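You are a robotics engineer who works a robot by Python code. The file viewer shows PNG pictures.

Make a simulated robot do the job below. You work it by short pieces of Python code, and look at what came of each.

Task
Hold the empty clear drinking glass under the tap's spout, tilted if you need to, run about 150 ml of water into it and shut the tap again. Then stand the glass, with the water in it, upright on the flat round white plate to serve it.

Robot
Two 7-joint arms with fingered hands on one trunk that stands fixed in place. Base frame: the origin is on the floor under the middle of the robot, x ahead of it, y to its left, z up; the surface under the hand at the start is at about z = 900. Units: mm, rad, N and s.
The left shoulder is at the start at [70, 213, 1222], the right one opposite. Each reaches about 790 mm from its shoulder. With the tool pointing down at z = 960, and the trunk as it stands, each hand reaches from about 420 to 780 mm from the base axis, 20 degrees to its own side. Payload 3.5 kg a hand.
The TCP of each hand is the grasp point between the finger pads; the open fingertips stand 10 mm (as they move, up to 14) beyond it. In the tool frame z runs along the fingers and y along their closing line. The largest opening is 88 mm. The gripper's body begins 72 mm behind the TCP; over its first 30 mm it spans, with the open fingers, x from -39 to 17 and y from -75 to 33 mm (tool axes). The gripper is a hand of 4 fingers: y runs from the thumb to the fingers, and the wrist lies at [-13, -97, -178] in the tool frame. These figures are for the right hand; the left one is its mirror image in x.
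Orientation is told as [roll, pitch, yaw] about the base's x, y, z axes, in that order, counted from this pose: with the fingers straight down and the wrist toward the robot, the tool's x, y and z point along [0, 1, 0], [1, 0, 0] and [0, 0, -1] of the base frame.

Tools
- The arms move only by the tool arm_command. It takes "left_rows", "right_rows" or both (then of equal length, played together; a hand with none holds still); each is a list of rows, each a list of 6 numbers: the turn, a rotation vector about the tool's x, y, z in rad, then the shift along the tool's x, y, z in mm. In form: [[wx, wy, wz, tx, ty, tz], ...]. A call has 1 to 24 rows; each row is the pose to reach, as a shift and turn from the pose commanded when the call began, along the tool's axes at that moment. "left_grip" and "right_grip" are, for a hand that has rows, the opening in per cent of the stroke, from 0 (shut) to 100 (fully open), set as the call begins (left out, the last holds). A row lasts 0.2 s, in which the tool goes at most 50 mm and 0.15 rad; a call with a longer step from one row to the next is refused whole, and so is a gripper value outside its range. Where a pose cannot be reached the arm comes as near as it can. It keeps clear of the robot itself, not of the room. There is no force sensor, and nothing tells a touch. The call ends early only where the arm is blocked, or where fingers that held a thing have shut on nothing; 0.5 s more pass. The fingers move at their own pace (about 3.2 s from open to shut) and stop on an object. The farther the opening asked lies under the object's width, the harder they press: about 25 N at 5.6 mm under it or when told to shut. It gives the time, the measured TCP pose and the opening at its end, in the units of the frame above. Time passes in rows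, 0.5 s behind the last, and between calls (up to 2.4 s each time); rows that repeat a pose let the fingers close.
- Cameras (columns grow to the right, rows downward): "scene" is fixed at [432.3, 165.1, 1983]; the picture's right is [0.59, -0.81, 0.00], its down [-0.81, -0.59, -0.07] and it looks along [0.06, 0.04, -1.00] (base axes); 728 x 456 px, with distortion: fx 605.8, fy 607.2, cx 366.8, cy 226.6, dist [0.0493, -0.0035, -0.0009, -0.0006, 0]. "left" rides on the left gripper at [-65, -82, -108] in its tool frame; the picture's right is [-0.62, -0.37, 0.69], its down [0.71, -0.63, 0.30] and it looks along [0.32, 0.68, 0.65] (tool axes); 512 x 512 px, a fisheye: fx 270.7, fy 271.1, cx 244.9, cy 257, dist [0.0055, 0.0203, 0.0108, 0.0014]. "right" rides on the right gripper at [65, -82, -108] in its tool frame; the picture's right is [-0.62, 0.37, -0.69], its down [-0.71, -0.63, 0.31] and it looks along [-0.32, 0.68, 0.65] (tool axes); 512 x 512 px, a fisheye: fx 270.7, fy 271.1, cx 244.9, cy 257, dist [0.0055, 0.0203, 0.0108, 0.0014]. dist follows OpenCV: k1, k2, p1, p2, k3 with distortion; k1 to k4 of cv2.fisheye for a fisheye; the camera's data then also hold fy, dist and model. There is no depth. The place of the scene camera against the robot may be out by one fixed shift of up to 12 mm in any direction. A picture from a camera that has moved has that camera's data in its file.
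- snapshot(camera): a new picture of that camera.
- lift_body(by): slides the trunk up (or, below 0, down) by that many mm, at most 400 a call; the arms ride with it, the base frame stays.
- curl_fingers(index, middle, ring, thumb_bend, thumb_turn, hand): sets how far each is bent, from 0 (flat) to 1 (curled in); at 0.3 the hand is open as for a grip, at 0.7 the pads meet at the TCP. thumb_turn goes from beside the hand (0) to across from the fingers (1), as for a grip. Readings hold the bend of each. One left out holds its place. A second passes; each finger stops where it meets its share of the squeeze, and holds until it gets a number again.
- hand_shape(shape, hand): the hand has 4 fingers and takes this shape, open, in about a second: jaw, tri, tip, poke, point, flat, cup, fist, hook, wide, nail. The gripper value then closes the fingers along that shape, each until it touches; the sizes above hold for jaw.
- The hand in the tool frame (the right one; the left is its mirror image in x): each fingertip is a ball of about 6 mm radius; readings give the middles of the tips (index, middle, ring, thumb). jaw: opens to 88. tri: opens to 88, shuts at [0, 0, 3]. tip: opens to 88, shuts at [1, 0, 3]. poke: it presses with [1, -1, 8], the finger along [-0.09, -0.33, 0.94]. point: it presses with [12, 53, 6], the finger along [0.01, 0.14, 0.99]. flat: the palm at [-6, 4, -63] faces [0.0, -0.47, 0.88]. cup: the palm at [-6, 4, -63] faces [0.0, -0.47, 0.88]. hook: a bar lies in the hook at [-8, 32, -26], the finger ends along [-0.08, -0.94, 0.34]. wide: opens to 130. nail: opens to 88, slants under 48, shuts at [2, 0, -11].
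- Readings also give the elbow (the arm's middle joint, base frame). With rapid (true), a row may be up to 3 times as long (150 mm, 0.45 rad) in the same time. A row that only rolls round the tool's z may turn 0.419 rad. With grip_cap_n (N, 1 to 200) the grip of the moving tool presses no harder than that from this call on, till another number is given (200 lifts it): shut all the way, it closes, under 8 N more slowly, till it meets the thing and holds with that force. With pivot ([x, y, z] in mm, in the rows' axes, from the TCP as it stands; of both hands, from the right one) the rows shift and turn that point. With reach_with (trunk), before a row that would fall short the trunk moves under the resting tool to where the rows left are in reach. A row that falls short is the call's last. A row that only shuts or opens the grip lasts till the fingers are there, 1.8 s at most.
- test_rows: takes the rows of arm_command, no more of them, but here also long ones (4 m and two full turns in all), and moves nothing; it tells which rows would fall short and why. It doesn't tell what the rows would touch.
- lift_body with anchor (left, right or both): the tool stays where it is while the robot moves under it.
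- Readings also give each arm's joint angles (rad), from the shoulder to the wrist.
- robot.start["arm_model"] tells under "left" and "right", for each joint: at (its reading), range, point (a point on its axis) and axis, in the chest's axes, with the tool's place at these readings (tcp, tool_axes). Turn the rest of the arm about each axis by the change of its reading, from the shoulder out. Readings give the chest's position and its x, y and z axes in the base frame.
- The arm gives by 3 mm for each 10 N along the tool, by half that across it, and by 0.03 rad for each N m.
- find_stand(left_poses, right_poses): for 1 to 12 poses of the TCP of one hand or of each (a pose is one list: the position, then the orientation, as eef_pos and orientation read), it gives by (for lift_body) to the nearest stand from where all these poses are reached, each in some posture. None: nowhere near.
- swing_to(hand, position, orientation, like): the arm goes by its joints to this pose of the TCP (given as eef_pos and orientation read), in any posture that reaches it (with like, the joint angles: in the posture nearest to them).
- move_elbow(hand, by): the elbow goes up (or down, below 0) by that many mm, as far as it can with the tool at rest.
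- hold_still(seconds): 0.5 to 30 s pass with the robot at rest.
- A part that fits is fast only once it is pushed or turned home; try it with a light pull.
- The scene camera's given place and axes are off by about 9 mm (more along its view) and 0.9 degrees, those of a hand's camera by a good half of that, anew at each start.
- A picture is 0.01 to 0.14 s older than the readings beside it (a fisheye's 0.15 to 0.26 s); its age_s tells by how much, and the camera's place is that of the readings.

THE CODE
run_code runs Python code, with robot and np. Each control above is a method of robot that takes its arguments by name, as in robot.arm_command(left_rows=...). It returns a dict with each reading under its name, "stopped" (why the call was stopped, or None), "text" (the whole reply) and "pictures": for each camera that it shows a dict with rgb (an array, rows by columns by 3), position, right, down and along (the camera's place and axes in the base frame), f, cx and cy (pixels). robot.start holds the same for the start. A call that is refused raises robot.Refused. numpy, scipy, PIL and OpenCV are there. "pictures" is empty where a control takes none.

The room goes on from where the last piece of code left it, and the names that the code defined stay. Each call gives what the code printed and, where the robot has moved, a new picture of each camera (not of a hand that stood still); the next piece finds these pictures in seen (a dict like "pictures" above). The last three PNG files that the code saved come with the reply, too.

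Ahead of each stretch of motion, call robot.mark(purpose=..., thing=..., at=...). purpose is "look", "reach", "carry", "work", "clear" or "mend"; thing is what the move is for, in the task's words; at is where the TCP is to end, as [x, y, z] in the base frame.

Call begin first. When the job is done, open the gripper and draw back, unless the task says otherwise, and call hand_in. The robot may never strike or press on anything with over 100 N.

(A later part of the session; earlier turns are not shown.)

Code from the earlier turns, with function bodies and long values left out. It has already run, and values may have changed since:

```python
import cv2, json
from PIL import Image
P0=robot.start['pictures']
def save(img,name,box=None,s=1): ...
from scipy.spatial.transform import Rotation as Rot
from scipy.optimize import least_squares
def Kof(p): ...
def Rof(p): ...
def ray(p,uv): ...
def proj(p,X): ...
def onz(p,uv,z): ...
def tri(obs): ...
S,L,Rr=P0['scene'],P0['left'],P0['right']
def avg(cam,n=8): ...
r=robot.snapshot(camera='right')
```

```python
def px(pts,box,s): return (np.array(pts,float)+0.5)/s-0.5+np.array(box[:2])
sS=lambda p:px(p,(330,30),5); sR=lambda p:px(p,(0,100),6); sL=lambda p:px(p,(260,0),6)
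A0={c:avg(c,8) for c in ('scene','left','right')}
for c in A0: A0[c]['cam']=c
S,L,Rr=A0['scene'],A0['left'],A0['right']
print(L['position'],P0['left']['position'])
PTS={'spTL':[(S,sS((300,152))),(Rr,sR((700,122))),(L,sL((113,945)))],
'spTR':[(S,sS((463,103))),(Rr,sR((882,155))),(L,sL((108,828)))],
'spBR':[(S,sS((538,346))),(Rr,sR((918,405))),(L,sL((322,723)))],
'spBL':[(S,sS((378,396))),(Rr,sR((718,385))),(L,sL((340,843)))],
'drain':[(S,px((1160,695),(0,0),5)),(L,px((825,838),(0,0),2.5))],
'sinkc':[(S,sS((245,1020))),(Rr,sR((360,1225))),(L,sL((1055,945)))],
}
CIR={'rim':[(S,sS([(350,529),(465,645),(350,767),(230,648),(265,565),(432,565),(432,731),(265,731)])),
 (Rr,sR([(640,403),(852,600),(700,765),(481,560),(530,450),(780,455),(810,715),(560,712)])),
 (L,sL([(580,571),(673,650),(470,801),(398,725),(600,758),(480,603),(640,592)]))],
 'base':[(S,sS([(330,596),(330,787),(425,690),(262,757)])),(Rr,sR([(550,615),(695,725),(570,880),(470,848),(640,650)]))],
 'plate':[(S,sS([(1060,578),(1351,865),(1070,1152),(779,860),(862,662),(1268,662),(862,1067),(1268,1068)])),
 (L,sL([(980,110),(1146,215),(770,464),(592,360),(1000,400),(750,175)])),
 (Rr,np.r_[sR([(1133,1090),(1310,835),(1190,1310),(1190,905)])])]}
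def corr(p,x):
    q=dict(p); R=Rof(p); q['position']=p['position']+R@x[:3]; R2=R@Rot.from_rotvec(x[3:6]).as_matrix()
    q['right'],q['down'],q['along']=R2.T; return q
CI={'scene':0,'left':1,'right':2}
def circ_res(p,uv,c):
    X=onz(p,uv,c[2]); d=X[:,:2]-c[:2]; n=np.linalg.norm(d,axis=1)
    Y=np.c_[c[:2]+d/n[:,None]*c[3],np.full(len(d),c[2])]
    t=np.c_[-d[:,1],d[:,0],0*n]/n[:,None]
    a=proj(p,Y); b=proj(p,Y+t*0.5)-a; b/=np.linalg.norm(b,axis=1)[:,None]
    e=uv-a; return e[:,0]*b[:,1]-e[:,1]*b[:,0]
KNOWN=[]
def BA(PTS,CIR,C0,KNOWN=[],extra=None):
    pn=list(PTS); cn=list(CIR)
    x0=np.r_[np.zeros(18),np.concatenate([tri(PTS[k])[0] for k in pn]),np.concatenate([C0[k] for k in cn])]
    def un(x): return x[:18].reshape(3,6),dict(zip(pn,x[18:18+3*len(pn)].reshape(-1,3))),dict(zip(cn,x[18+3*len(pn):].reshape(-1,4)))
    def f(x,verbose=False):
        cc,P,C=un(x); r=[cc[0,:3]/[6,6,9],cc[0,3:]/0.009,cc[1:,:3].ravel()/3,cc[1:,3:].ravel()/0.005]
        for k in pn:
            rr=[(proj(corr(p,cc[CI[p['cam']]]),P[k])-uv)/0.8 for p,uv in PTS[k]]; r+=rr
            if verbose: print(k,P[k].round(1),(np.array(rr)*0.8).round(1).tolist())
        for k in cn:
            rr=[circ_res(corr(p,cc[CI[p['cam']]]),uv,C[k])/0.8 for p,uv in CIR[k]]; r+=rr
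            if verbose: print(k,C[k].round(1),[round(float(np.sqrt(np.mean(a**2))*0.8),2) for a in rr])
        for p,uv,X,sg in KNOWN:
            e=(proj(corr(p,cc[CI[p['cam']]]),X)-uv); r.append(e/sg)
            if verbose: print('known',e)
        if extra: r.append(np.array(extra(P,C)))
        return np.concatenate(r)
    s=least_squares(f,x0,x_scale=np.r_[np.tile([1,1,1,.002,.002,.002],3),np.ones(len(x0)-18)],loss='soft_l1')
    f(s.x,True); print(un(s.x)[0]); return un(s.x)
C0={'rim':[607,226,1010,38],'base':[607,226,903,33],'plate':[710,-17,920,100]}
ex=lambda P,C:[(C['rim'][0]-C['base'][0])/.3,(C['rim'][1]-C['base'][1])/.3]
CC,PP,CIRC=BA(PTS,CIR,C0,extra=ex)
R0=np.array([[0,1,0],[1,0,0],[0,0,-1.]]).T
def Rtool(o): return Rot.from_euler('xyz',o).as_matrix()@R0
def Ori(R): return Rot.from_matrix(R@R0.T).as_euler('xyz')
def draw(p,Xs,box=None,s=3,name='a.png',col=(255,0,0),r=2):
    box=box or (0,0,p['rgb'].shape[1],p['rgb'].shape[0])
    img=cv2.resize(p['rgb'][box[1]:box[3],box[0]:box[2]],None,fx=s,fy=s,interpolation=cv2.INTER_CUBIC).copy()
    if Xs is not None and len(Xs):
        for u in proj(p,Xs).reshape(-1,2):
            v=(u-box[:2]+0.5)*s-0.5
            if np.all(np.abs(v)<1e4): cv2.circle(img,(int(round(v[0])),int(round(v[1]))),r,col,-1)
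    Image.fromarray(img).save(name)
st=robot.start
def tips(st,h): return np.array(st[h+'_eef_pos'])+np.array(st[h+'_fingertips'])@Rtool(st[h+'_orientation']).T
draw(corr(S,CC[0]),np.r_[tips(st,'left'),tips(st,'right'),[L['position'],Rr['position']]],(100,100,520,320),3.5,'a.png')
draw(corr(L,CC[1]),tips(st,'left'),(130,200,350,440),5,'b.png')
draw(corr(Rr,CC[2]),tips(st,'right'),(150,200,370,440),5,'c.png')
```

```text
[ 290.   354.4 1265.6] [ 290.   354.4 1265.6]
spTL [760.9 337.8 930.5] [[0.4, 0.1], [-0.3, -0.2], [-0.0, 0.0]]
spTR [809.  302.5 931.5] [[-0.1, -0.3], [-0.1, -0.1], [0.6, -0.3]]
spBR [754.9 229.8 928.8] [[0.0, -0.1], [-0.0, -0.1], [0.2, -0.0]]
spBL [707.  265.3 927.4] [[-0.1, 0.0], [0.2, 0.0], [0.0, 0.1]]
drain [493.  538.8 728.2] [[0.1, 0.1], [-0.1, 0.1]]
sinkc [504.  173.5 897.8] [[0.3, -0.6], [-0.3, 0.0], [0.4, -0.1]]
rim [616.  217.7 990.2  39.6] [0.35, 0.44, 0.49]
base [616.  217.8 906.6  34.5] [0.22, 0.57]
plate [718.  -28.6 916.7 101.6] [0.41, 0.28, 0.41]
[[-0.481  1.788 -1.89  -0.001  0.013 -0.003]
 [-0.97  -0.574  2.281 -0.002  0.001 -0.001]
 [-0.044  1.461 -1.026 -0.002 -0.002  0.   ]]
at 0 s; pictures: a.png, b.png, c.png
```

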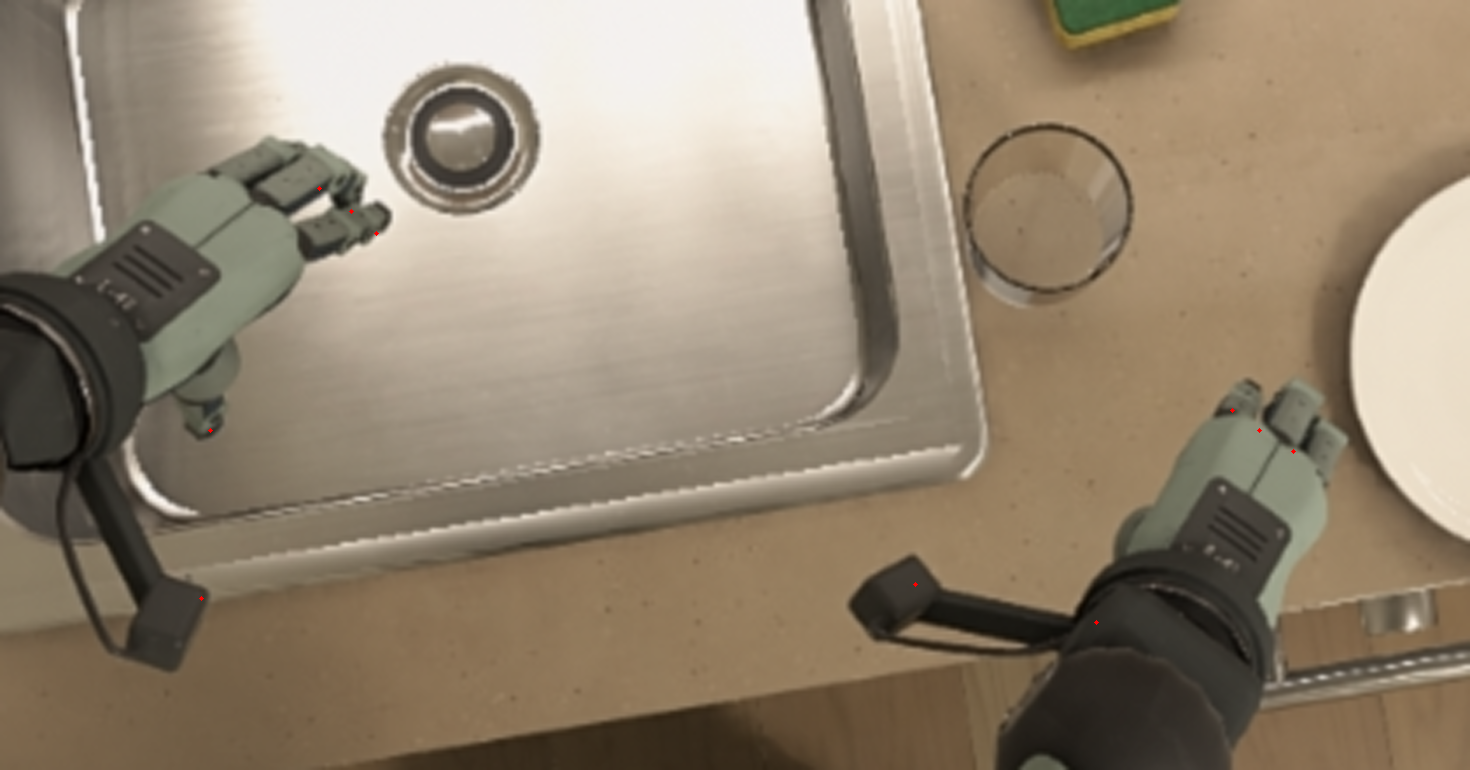

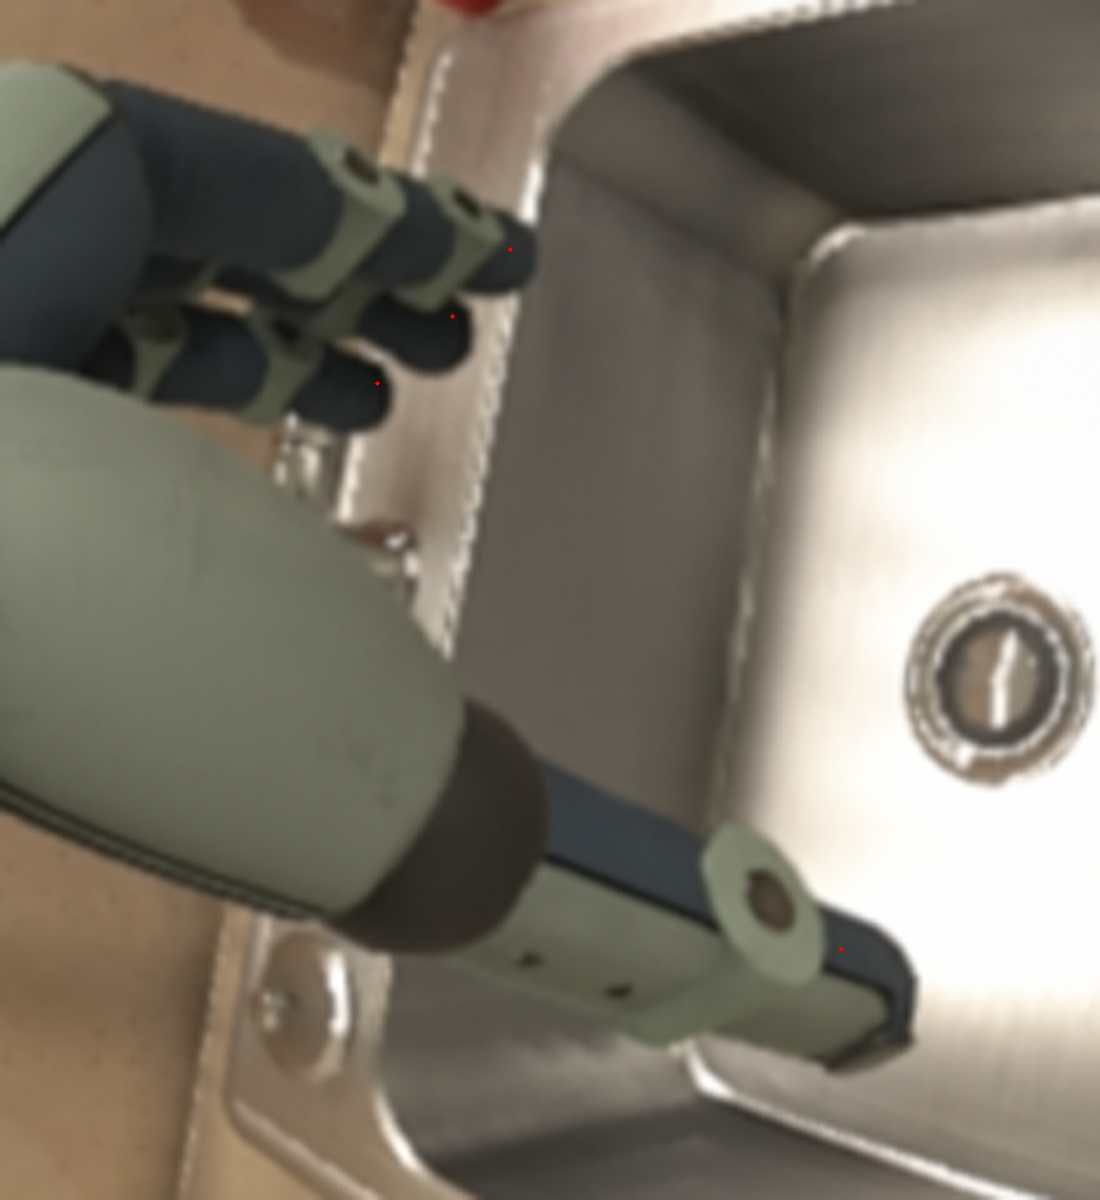

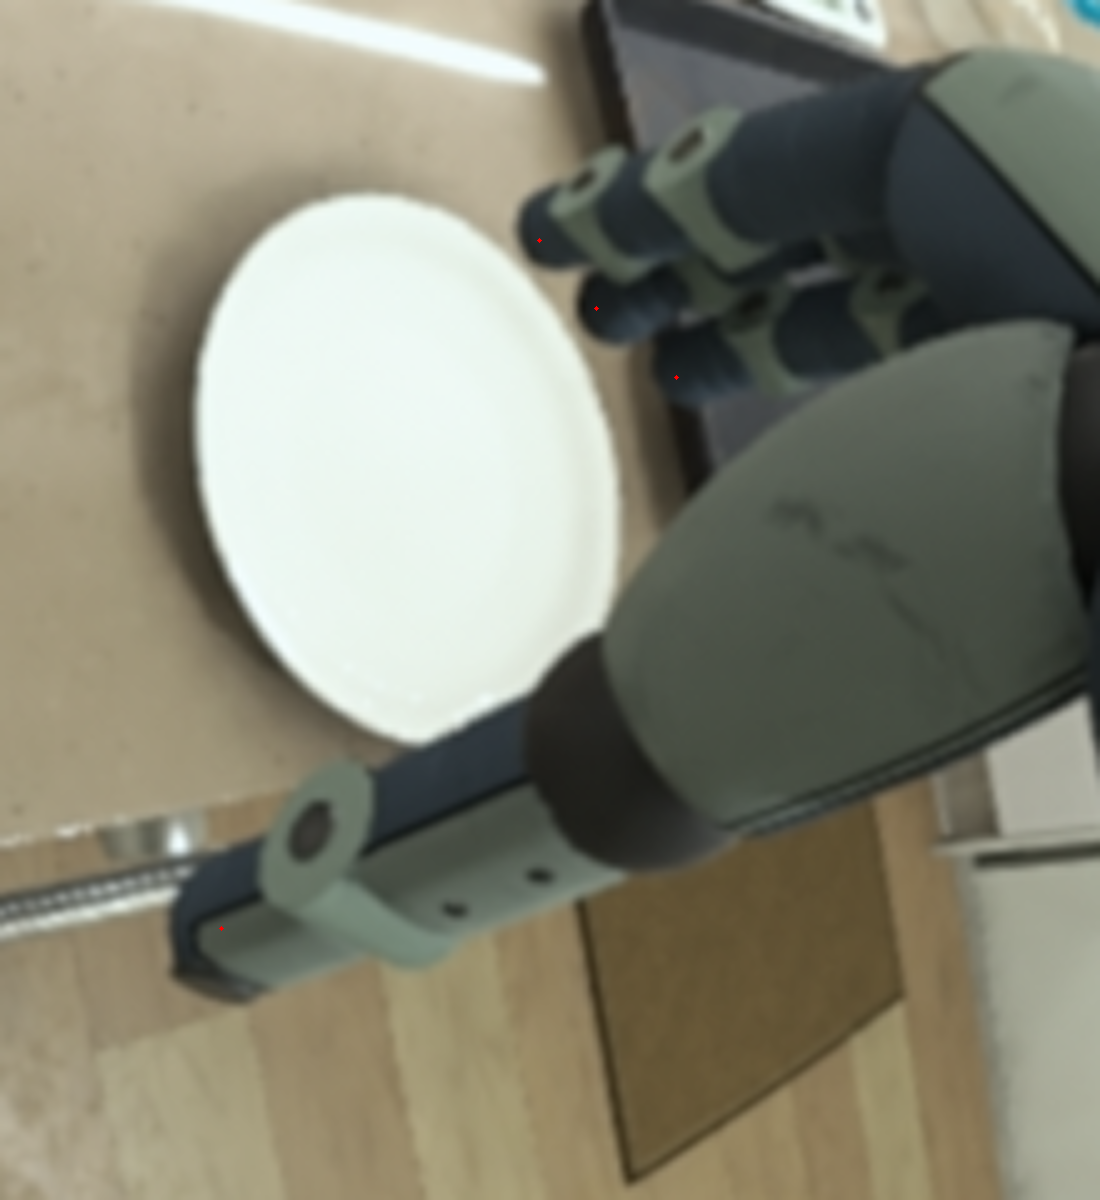

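```python
Sc,Lc,Rc=corr(S,CC[0]),corr(L,CC[1]),corr(Rr,CC[2])
print(tri([(Sc,(174,70)),(Lc,(211,312))]))
print(tri([(Sc,(203,7)),(Lc,(209,308))]))
for z in (950,1000,1050,1100,1150,1200):
    X=onz(Sc,(174,70),z); print(X,proj(Lc,X), np.hypot(X[0]-70,X[1]+213))
print('sink corners',onz(Sc,[(80,282),(381,235),(347,0),(45,24)],900))
print('cap',onz(Sc,(88,22),905),onz(Lc,(191,401),905))
print('ketchup',onz(Lc,(226,188),900),onz(Rc,(113,68),900))
print('wall',onz(Lc,[(208,222),(232,130),(172,390),(164,455)],900))
AM=robot.start['arm_model']
def fk(h,q,chest=None,full=False):
    m=AM[h]; R=np.eye(3); t=np.zeros(3); pts=[]
    for i in range(7):
        p=np.array(m['point'][i]); a=np.array(m['axis'][i]); a/=np.linalg.norm(a)
        pts.append(R@p+t)
        Ri=Rot.from_rotvec(a*(q[i]-m['at'][i])).as_matrix()
        t=R@(p-Ri@p)+t; R=R@Ri
    c=np.array(robot.start['chest position']) if chest is None else np.array(chest)
    Ca=np.array(robot.start['chest axes']).T
    P=c+Ca@(R@np.array(m['tcp'])+t); RT=Ca@R@np.array(m['tool_axes']).T
    if full: return P,RT,c+np.array(pts)@Ca.T
    return P,RT
for h in ('left','right'):
    P,RT,pts=fk(h,st[h+'_joint angles'],full=True); print(P,st[h+'_eef_pos']); print(pts, np.linalg.norm(np.diff(pts,axis=0),axis=1))
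    q=np.array(st[h+'_joint angles']); 
    for e in (0.035,0.2,0.4):
        q[3]=e; P,RT,pts=fk(h,q,full=True); print(e,np.linalg.norm(pts[5]-pts[1]))
save(S['rgb'],'a.png',(60,0,260,100),7)
save(L['rgb'],'b.png',(150,240,250,340),12)
```

```text
(array([ 516.818,  576.994, 1026.711]), [12.0, 12.0])
(array([645.366, 670.297, 905.525]), [0.1, 0.1])
[518.654 622.908 950.   ] [225.845 341.029] 948.7008842586883
[ 514.393  600.751 1000.   ] [211.343 331.81 ] 927.1871331943751
[ 510.132  578.594 1050.   ] [193.457 320.098] 905.7244584795804
[ 505.87   556.437 1100.   ] [171.161 304.951] 884.3165790450801
[ 501.609  534.279 1150.   ] [143.215 285.075] 862.9675728663254
[ 497.348  512.122 1200.   ] [108.384 258.852] 841.6819198619743
sink corners [[124.769 546.016 900.   ]
 [503.152 168.366 900.   ]
 [813.473 471.349 900.   ]
 [452.753 876.188 900.   ]]
cap [500.812 815.853 905.   ] [496.642 821.426 905.   ]
ketchup [896.657 482.306 900.   ] [885.391 480.133 900.   ]
wall [[ 863.422  577.605  900.   ]
 [1090.985  352.768  900.   ]
 [ 556.831  888.755  900.   ]
 [ 422.481 1006.045  900.   ]]
[ 369.682  417.757 1159.13 ] [372.6, 420.6, 1156.6]
[[  69.873  144.014 1221.805]
 [  69.86   211.514 1221.803]
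 [ 104.712  207.577 1303.047]
 [ 194.758  225.653 1490.346]
 [ 216.757  419.945 1382.031]
 [ 272.188  429.995 1336.635]
 [ 305.437  430.063 1292.896]] [ 67.5    88.491 208.605 223.53   72.349  54.942]
0.035 557.6812979901409
0.2 559.7596059385359
0.4 557.2601928321166
[ 511.543   94.525 1155.071] [514.7, 98.5, 1153.8]
[[  69.93  -146.787 1221.741]
 [  69.943 -214.287 1221.742]
 [ 134.317 -196.182 1279.718]
 [ 286.684 -127.054 1404.447]
 [ 362.157   82.133 1382.575]
 [ 414.704   81.848 1332.912]
 [ 447.818   81.874 1288.971]] [ 67.5    88.504 208.69  223.459  72.302  55.022]
0.035 544.567579080035
0.2 546.7202078272097
0.4 544.4661085123499
at 0 s; pictures: a.png, b.png
```

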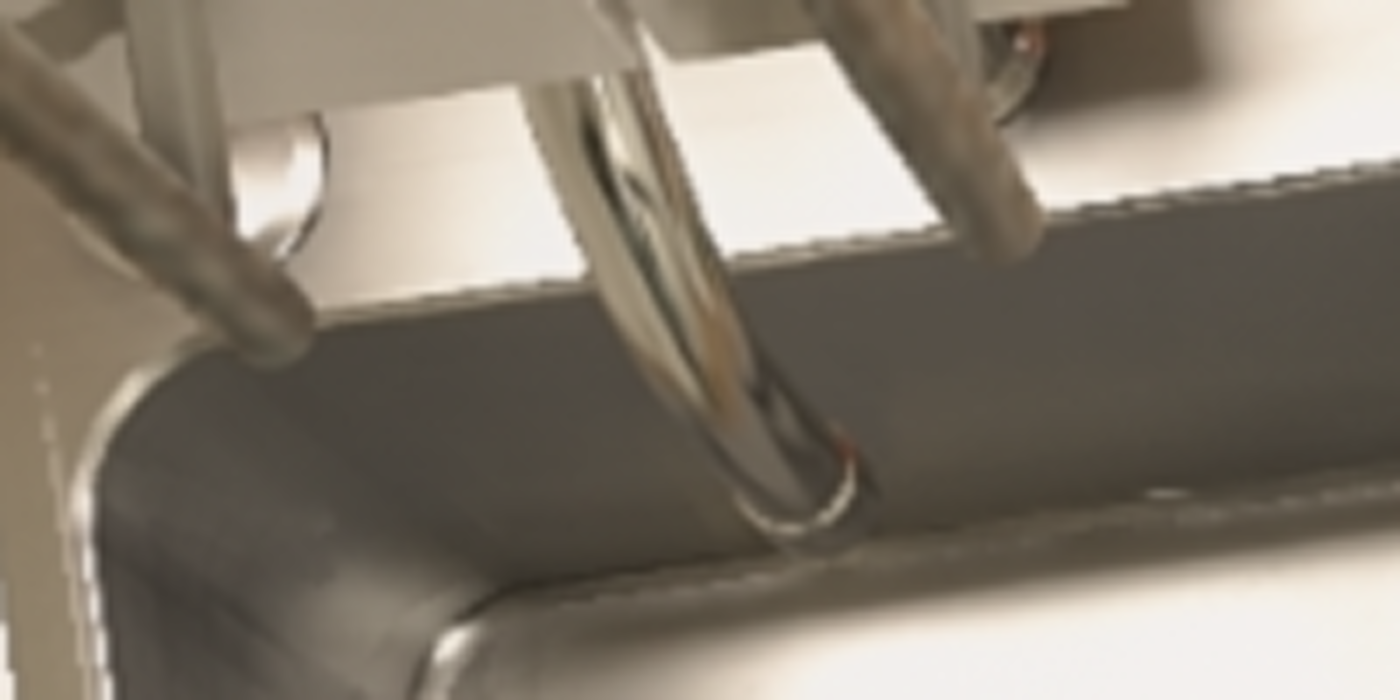

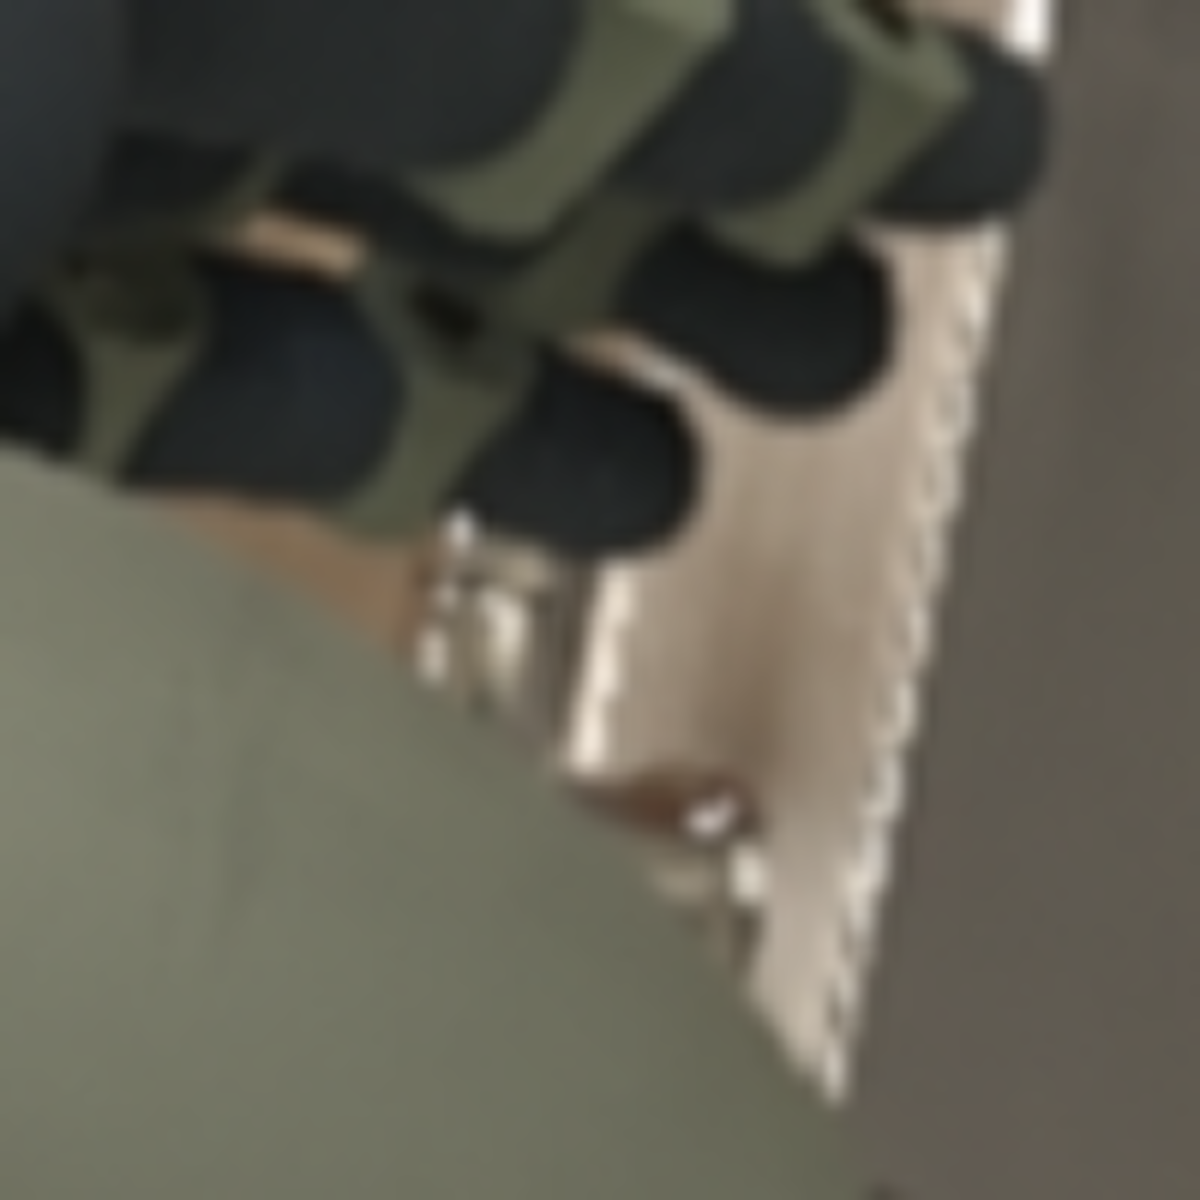

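```python
from scipy.spatial.transform import Slerp
D=np.pi/180
def Rside(h,yaw,pitch,roll=0):
    y_,p_=yaw*D,pitch*D
    z=np.array([np.cos(p_)*np.cos(y_),np.cos(p_)*np.sin(y_),-np.sin(p_)])
    y=np.array([-np.sin(y_),np.cos(y_),0])*(1 if h=='left' else -1)
    return np.array([np.cross(y,z),y,z]).T@Rot.from_rotvec([0,0,roll*D]).as_matrix()
def pose(P,R): return [float(v) for v in np.r_[P,Ori(R)]]
for yaw in (70,90,110,130):
    print('right under spout',yaw,robot.find_stand(right_poses=[pose([506,530,980],Rside('right',yaw,10))])['text'])
for y in (450,400,350,300):
    print('right y',y,robot.find_stand(right_poses=[pose([520,y,980],Rside('right',100,10))])['text'])
for yaw in (-20,-40,-60):
    print('left glass',yaw,robot.find_stand(left_poses=[pose([616,218,955],Rside('left',yaw,15))])['text'])
    print('left plate',yaw,robot.find_stand(left_poses=[pose([718,-29,962],Rside('left',yaw,15))])['text'])
for yaw in (20,0,-20):
    print('left spout',yaw,robot.find_stand(left_poses=[pose([506,556,1000],Rside('left',yaw,15))])['text'])
    print('left lever',yaw,robot.find_stand(left_poses=[pose([680,645,1040],Rside('left',yaw,10))])['text'])
CMD={h:(np.array(st[h+'_eef_pos']),Rtool(st[h+'_orientation'])) for h in ('left','right')}
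def torows(h,poses):
    P,R=CMD[h]
    return [[float(v) for v in np.r_[Rot.from_matrix(R.T@Ri).as_rotvec(),R.T@(np.array(Pi)-P)]] for Pi,Ri in poses]
def ease(n,a=0.3):
    t=(np.arange(2000)+.5)/2000; v=np.clip(np.minimum(t,1-t)/a,0,1); v=v*v*(3-2*v)*0.7+0.3*v; s=np.r_[0,np.cumsum(v)]; s/=s[-1]
    return np.interp(np.arange(1,n+1)/n,np.linspace(0,1,2001),s)
def line(h,P1,R1,n,frm=None):
    P,R=frm or CMD[h]; sl=Slerp([0,1],Rot.from_matrix([R,R1]))
    return [(P+(np.array(P1)-P)*s,sl(min(s,1)).as_matrix()) for s in ease(n)]
def ik(h,P,R,q0,chest=None,w=0.02):
    lo,hi=np.array(AM[h]['range']).T; q0=np.clip(q0,lo+1e-4,hi-1e-4)
    def f(q):
        p,r=fk(h,q,chest); return np.r_[(p+[3,3,-2]-P)/100,Rot.from_matrix(r@R.T).as_rotvec()*2,w*(q-q0)]
    s=least_squares(f,q0,bounds=(lo,hi)); return s.x,np.linalg.norm(s.fun[:3])*100,np.linalg.norm(s.fun[3:6])/2
ps=line('left',[490,360,1085],Rside('left',-25,25),16)
ps2=line('left',[547,276,975],Rside('left',-40,15),8,ps[-1])
q=np.array(st['left_joint angles'])
for P,R in ps+ps2:
    q,e,er=ik('left',P,R,q); print(P.round(),q.round(2),round(e,1),fk('left',q,full=True)[2][[3,5]].round().tolist())
print(robot.test_rows(left_rows=torows('left',ps+ps2))['text'])
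```

```text
right under spout 70 by: None
right under spout 90 by: None
right under spout 110 by: None
right under spout 130 by: None
right y 450 by: None
right y 400 by: None
right y 350 by: -200.0
right y 300 by: -200.0
left glass -20 by: 0.0
left plate -20 by: -100.0
left glass -40 by: 0.0
left plate -40 by: 0.0
left glass -60 by: 0.0
left plate -60 by: -100.0
left spout 20 by: 0.0
left lever 20 by: -100.0
left spout 0 by: 0.0
left lever 0 by: -100.0
left spout -20 by: 0.0
left lever -20 by: None
[ 373.  420. 1156.] [ 2.74 -0.04 -1.25  2.16 -1.04 -0.27 -0.53] 0.0 [[195.0, 227.0, 1490.0], [273.0, 430.0, 1336.0]]
[ 376.  419. 1155.] [ 2.74 -0.03 -1.24  2.17 -1.04 -0.25 -0.51] 0.0 [[195.0, 230.0, 1490.0], [272.0, 431.0, 1332.0]]
[ 381.  416. 1151.] [ 2.74 -0.01 -1.23  2.18 -1.04 -0.21 -0.46] 0.0 [[195.0, 236.0, 1490.0], [272.0, 431.0, 1325.0]]
[ 390.  412. 1146.] [ 2.74  0.02 -1.21  2.2  -1.04 -0.15 -0.39] 0.0 [[195.0, 245.0, 1489.0], [271.0, 431.0, 1313.0]]
[ 400.  407. 1140.] [ 2.74  0.06 -1.18  2.22 -1.04 -0.07 -0.32] 0.0 [[196.0, 255.0, 1487.0], [270.0, 429.0, 1298.0]]
[ 410.  401. 1134.] [ 2.73  0.1  -1.15  2.25 -1.05  0.02 -0.25] 0.0 [[197.0, 266.0, 1484.0], [270.0, 426.0, 1282.0]]
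[ 421.  396. 1127.] [ 2.72  0.14 -1.11  2.28 -1.05  0.13 -0.18] 0.0 [[200.0, 277.0, 1480.0], [270.0, 420.0, 1265.0]]
[ 431.  390. 1121.] [ 2.7   0.18 -1.07  2.31 -1.05  0.24 -0.11] 0.0 [[205.0, 289.0, 1474.0], [270.0, 413.0, 1248.0]]
[ 442.  385. 1114.] [ 2.68  0.22 -1.02  2.34 -1.06  0.36 -0.04] 0.0 [[211.0, 300.0, 1467.0], [272.0, 403.0, 1230.0]]
[ 452.  379. 1108.] [ 2.64  0.26 -0.96  2.36 -1.06  0.49  0.02] 0.0 [[218.0, 310.0, 1459.0], [275.0, 392.0, 1212.0]]
[ 463.  374. 1102.] [ 2.6   0.3  -0.88  2.38 -1.07  0.62  0.09] 0.0 [[227.0, 320.0, 1448.0], [278.0, 379.0, 1194.0]]
[ 473.  369. 1095.] [ 2.55  0.34 -0.8   2.39 -1.07  0.76  0.17] 0.0 [[237.0, 328.0, 1437.0], [283.0, 366.0, 1178.0]]
[ 481.  365. 1090.] [ 2.51  0.36 -0.73  2.39 -1.06  0.87  0.24] 0.0 [[247.0, 333.0, 1426.0], [289.0, 354.0, 1164.0]]
[ 487.  362. 1087.] [ 2.47  0.37 -0.68  2.38 -1.05  0.95  0.3 ] 0.0 [[254.0, 334.0, 1419.0], [293.0, 345.0, 1156.0]]
[ 489.  360. 1085.] [ 2.46  0.37 -0.65  2.38 -1.04  0.99  0.33] 0.0 [[258.0, 334.0, 1416.0], [295.0, 341.0, 1152.0]]
[ 490.  360. 1085.] [ 2.45  0.37 -0.65  2.38 -1.04  1.    0.34] 0.0 [[258.0, 334.0, 1415.0], [295.0, 340.0, 1151.0]]
[ 492.  358. 1082.] [ 2.44  0.38 -0.63  2.37 -1.06  1.    0.31] 0.0 [[260.0, 338.0, 1410.0], [296.0, 339.0, 1147.0]]
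[ 498.  348. 1069.] [ 2.36  0.45 -0.57  2.34 -1.16  1.02  0.18] 0.0 [[269.0, 354.0, 1389.0], [302.0, 336.0, 1131.0]]
[ 508.  333. 1050.] [ 2.23  0.52 -0.47  2.27 -1.29  1.02  0.02] 0.0 [[282.0, 370.0, 1355.0], [310.0, 331.0, 1106.0]]
[ 518.  318. 1030.] [ 2.1   0.55 -0.38  2.19 -1.38  1.01 -0.08] 0.0 [[295.0, 376.0, 1322.0], [319.0, 326.0, 1082.0]]
[ 529.  303. 1010.] [ 1.97  0.56 -0.29  2.09 -1.45  1.   -0.13] 0.0 [[307.0, 375.0, 1292.0], [329.0, 321.0, 1056.0]]
[539. 288. 991.] [ 1.86  0.56 -0.2   1.99 -1.47  0.99 -0.15] 0.0 [[314.0, 373.0, 1265.0], [339.0, 316.0, 1032.0]]
[545. 278. 978.] [ 1.79  0.56 -0.15  1.92 -1.47  0.97 -0.14] 0.0 [[318.0, 371.0, 1248.0], [346.0, 312.0, 1015.0]]
[547. 276. 975.] [ 1.77  0.55 -0.14  1.9  -1.47  0.97 -0.14] 0.0 [[319.0, 370.0, 1244.0], [348.0, 311.0, 1011.0]]
every row is in reach
left fingertips at the last pose, as now bent (base frame): [[580.0, 310.0, 981.0], [578.0, 313.0, 967.0], [573.0, 317.0, 954.0], [514.0, 236.0, 976.0]]
at 0 s; pictures: scene
```

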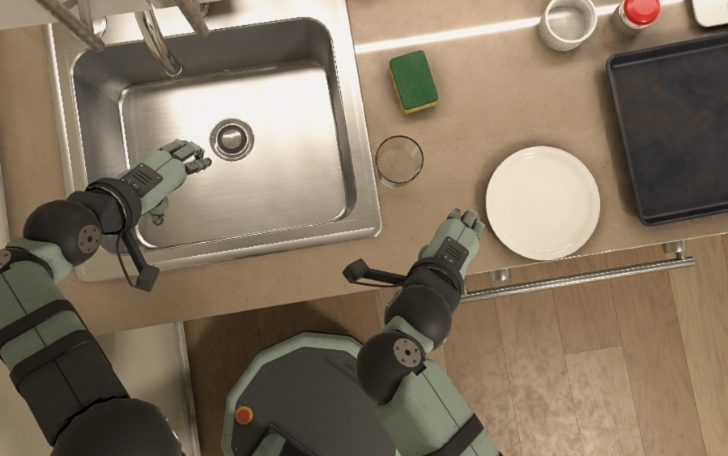

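```python
CAMT={}
for h,p in (('left',L),('right',Rr)):
    P,R=CMD[h]; CAMT[h]=(R.T@(p['position']-P),R.T@Rof(p))
def camat(h,P,R):
    q=dict(A0[h]); q['position']=np.array(P)+R@CAMT[h][0]; q['right'],q['down'],q['along']=(R@CAMT[h][1]).T; return q
def seg(*p,n=10): return np.concatenate([np.linspace(a,b,n) for a,b in zip(p[:-1],p[1:])])
tapg=np.r_[seg([632,685,905],[632,685,1150],[570,620,1220],[506,556,1130],[506,556,1090]),seg([632,685,960],[675,645,960],[690,630,1060])]
ims=[]
for P,y,p in (([480,370,1085],-25,25),([470,370,1040],-20,30),([470,380,1020],-10,25),([460,385,1040],-10,40),([490,350,1000],-25,20),([547,276,975],-40,15)):
    c=camat('left',P,Rside('left',y,p)); draw(c,tapg,None,1,'t.png'); ims.append(np.array(Image.open('t.png'))); print(c['position'])
Image.fromarray(np.vstack([np.hstack(ims[:3]),np.hstack(ims[3:])])).save('t.png')
```

```text
[ 380.952  324.975 1191.059]
[ 384.193  313.26  1151.821]
[ 385.981  310.873 1126.059]
[ 405.388  310.688 1160.754]
[ 382.819  308.767 1099.49 ]
[ 426.389  269.292 1067.164]
at 0 s; pictures: t.png
```

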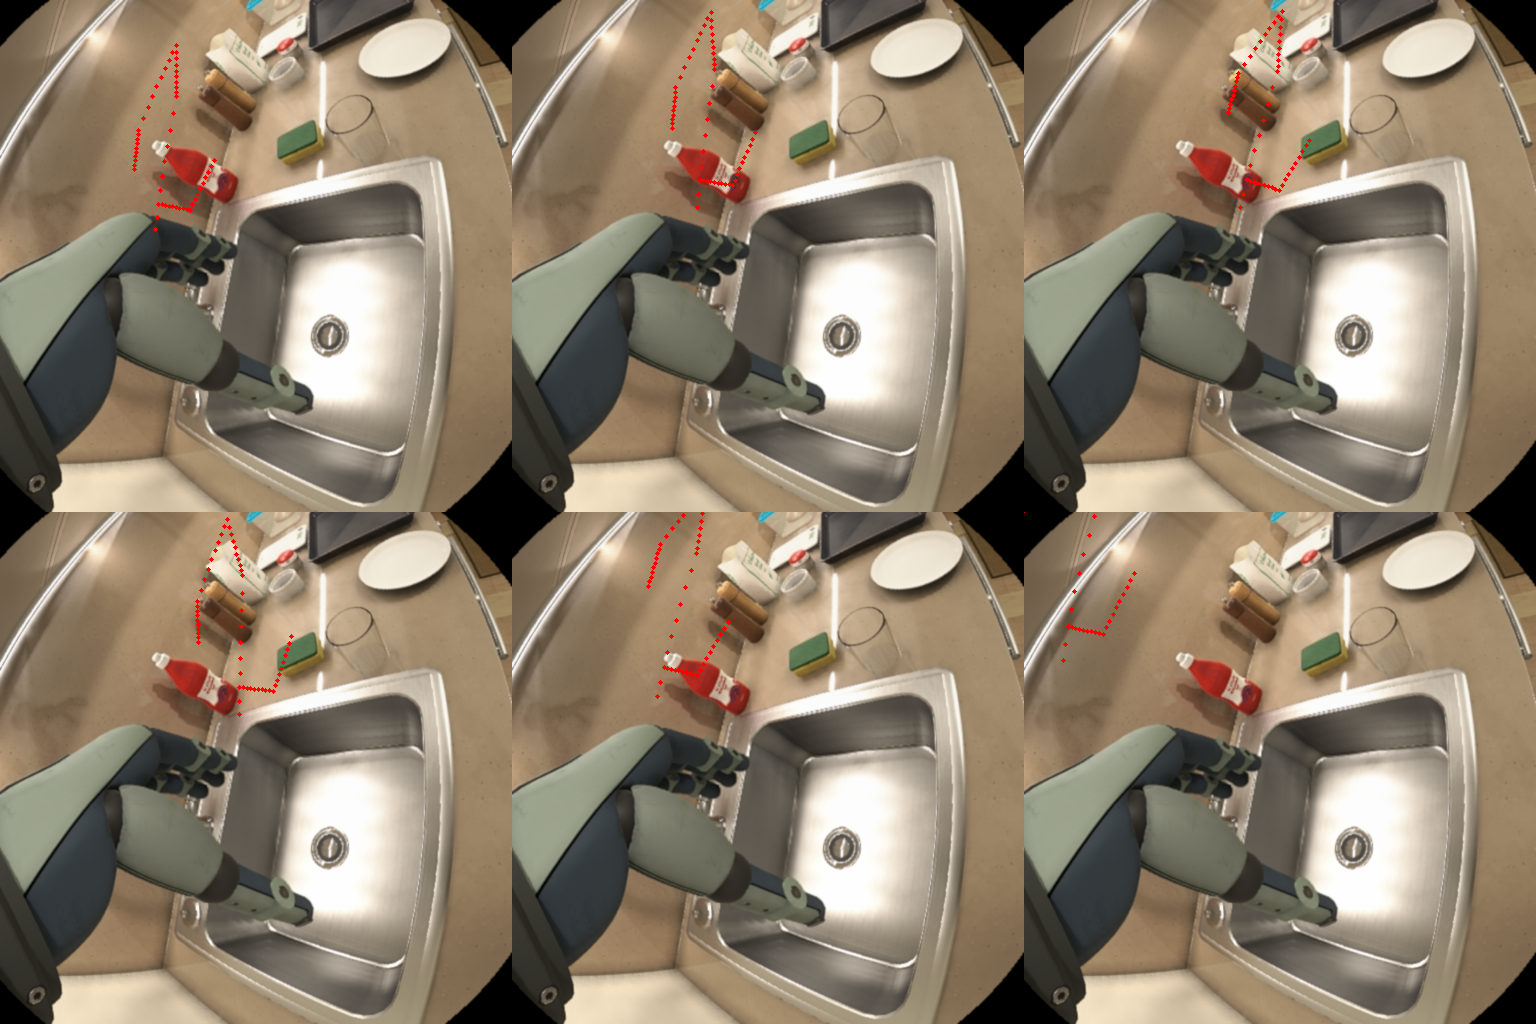

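```python
LAST=dict(robot.start)
def go(left=None,right=None,quiet=False,**kw):
    global LAST
    a=dict(kw)
    if left: a['left_rows']=torows('left',left)
    if right: a['right_rows']=torows('right',right)
    r=robot.arm_command(**a); LAST=r
    for h,p in (('left',left),('right',right)):
        if p:
            CMD[h]=(np.array(p[-1][0],float),p[-1][1])
            e=np.array(r[h+'_eef_pos'])-CMD[h][0]; er=Rot.from_matrix(Rtool(r[h+'_orientation'])@CMD[h][1].T).as_rotvec()
            if not quiet: print(h,'t',r['clock'],'pos',r[h+'_eef_pos'],'err',e.round(1),er.round(3),'gap',r[h+'_finger_gap'],'q',r[h+'_joint angles'],'elbow',r[h+'_elbow'],'chest',r['chest position'])
    if r['stopped']: print('STOPPED',r['stopped'],r['text'])
    return r
robot.mark(purpose='reach',thing='empty clear drinking glass',at=[475,368,1060])
r=go(left=line('left',[475,368,1060],Rside('left',-20,30),16))
print(r['text'], r['pictures'].keys())
L1=avg('left'); L1['cam']='left'
save(L1['rgb'],'a.png',(80,0,330,250),5)
```

```text
left t 4.3 pos [472.9, 367.1, 1062.8] err [-2.1 -0.9  2.8] [-0.005  0.     0.   ] gap 87.7 q [2.395, 0.204, -0.656, 2.428, -0.845, 1.094, 0.644] elbow [282.0, 290.2, 1415.0] chest [3.3, 0.6, 1221.6]
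clock: 4.3
left_eef_pos: [472.9, 367.1, 1062.8]
left_orientation: [-1.049, 0.005, 1.222]
left_finger_gap: 87.7
left_shape: jaw
left_bend: [0.3, 0.3, 0.3, 0.3, 0.97]
left_fingertips: [[-5.1, 48.7, 2.0], [8.2, 49.8, 2.6], [22.7, 49.8, -0.1], [-0.3, -50.5, 1.4]]
left_joint angles: [2.395, 0.204, -0.656, 2.428, -0.845, 1.094, 0.644]
left_elbow: [282.0, 290.2, 1415.0]
right_eef_pos: [514.3, 98.7, 1154.2]
right_orientation: [-0.002, 0.003, 0.001]
right_finger_gap: 87.6
right_shape: jaw
right_bend: [0.3, 0.3, 0.3, 0.3, 0.97]
right_fingertips: [[4.9, 49.5, 2.5], [-8.2, 49.6, 2.5], [-23.6, 50.1, -0.3], [-0.4, -49.6, 1.4]]
right_joint angles: [2.306, -0.208, 1.244, 1.318, 1.257, -0.169, -0.035]
right_elbow: [285.0, -125.3, 1405.6]
left joints allow a turn about the tool's z of: [0.0, 0.0]
trunk travel left (down, up): [-785.0, 55.0]
chest position: [3.3, 0.6, 1221.6]
chest axes: [[1.0, 0.0, -0.0029], [0.0, 1.0, -0.0016], [0.0029, 0.0016, 1.0]] dict_keys([])
at 4 s; pictures: scene, left, a.png
```

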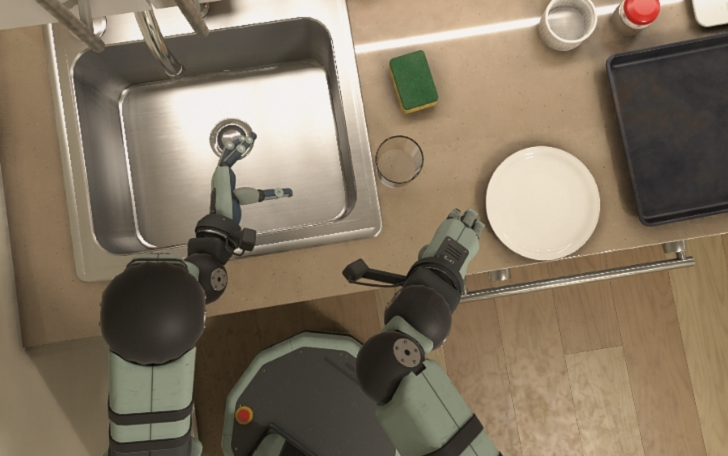

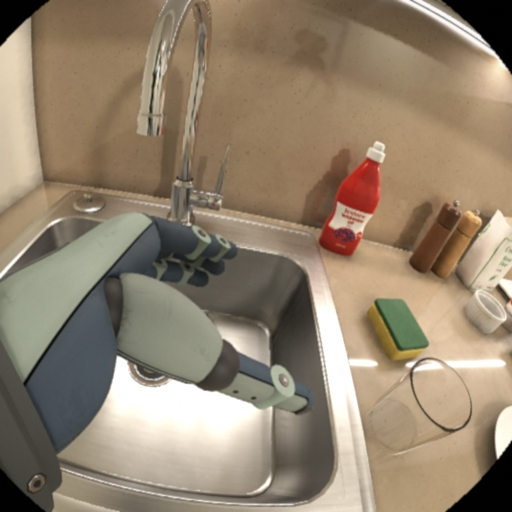

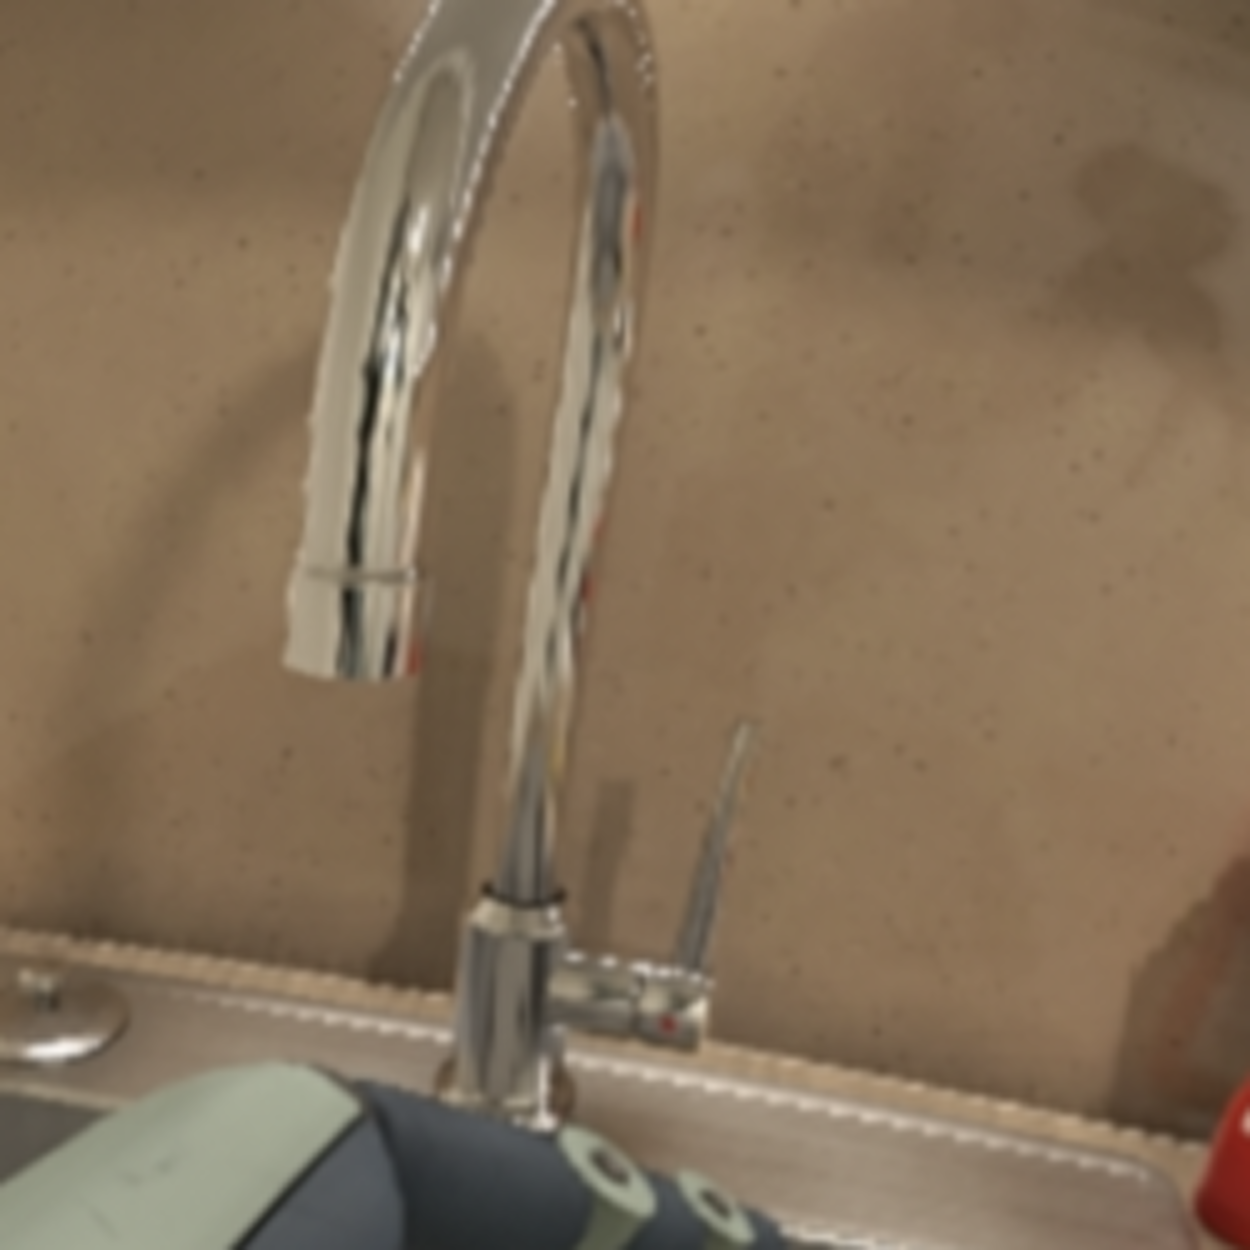

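```python
L1=avg('left',24); L1['cam']='left'
S1=avg('scene',12); S1['cam']='scene'
save(L1['rgb'],'a.png',(155,130,255,235),12)
save(L1['rgb'],'b.png',(300,270,512,482),6)
save(S1['rgb'],'c.png',(170,110,310,280),7)
```

```text
at 4 s; pictures: a.png, b.png, c.png
```

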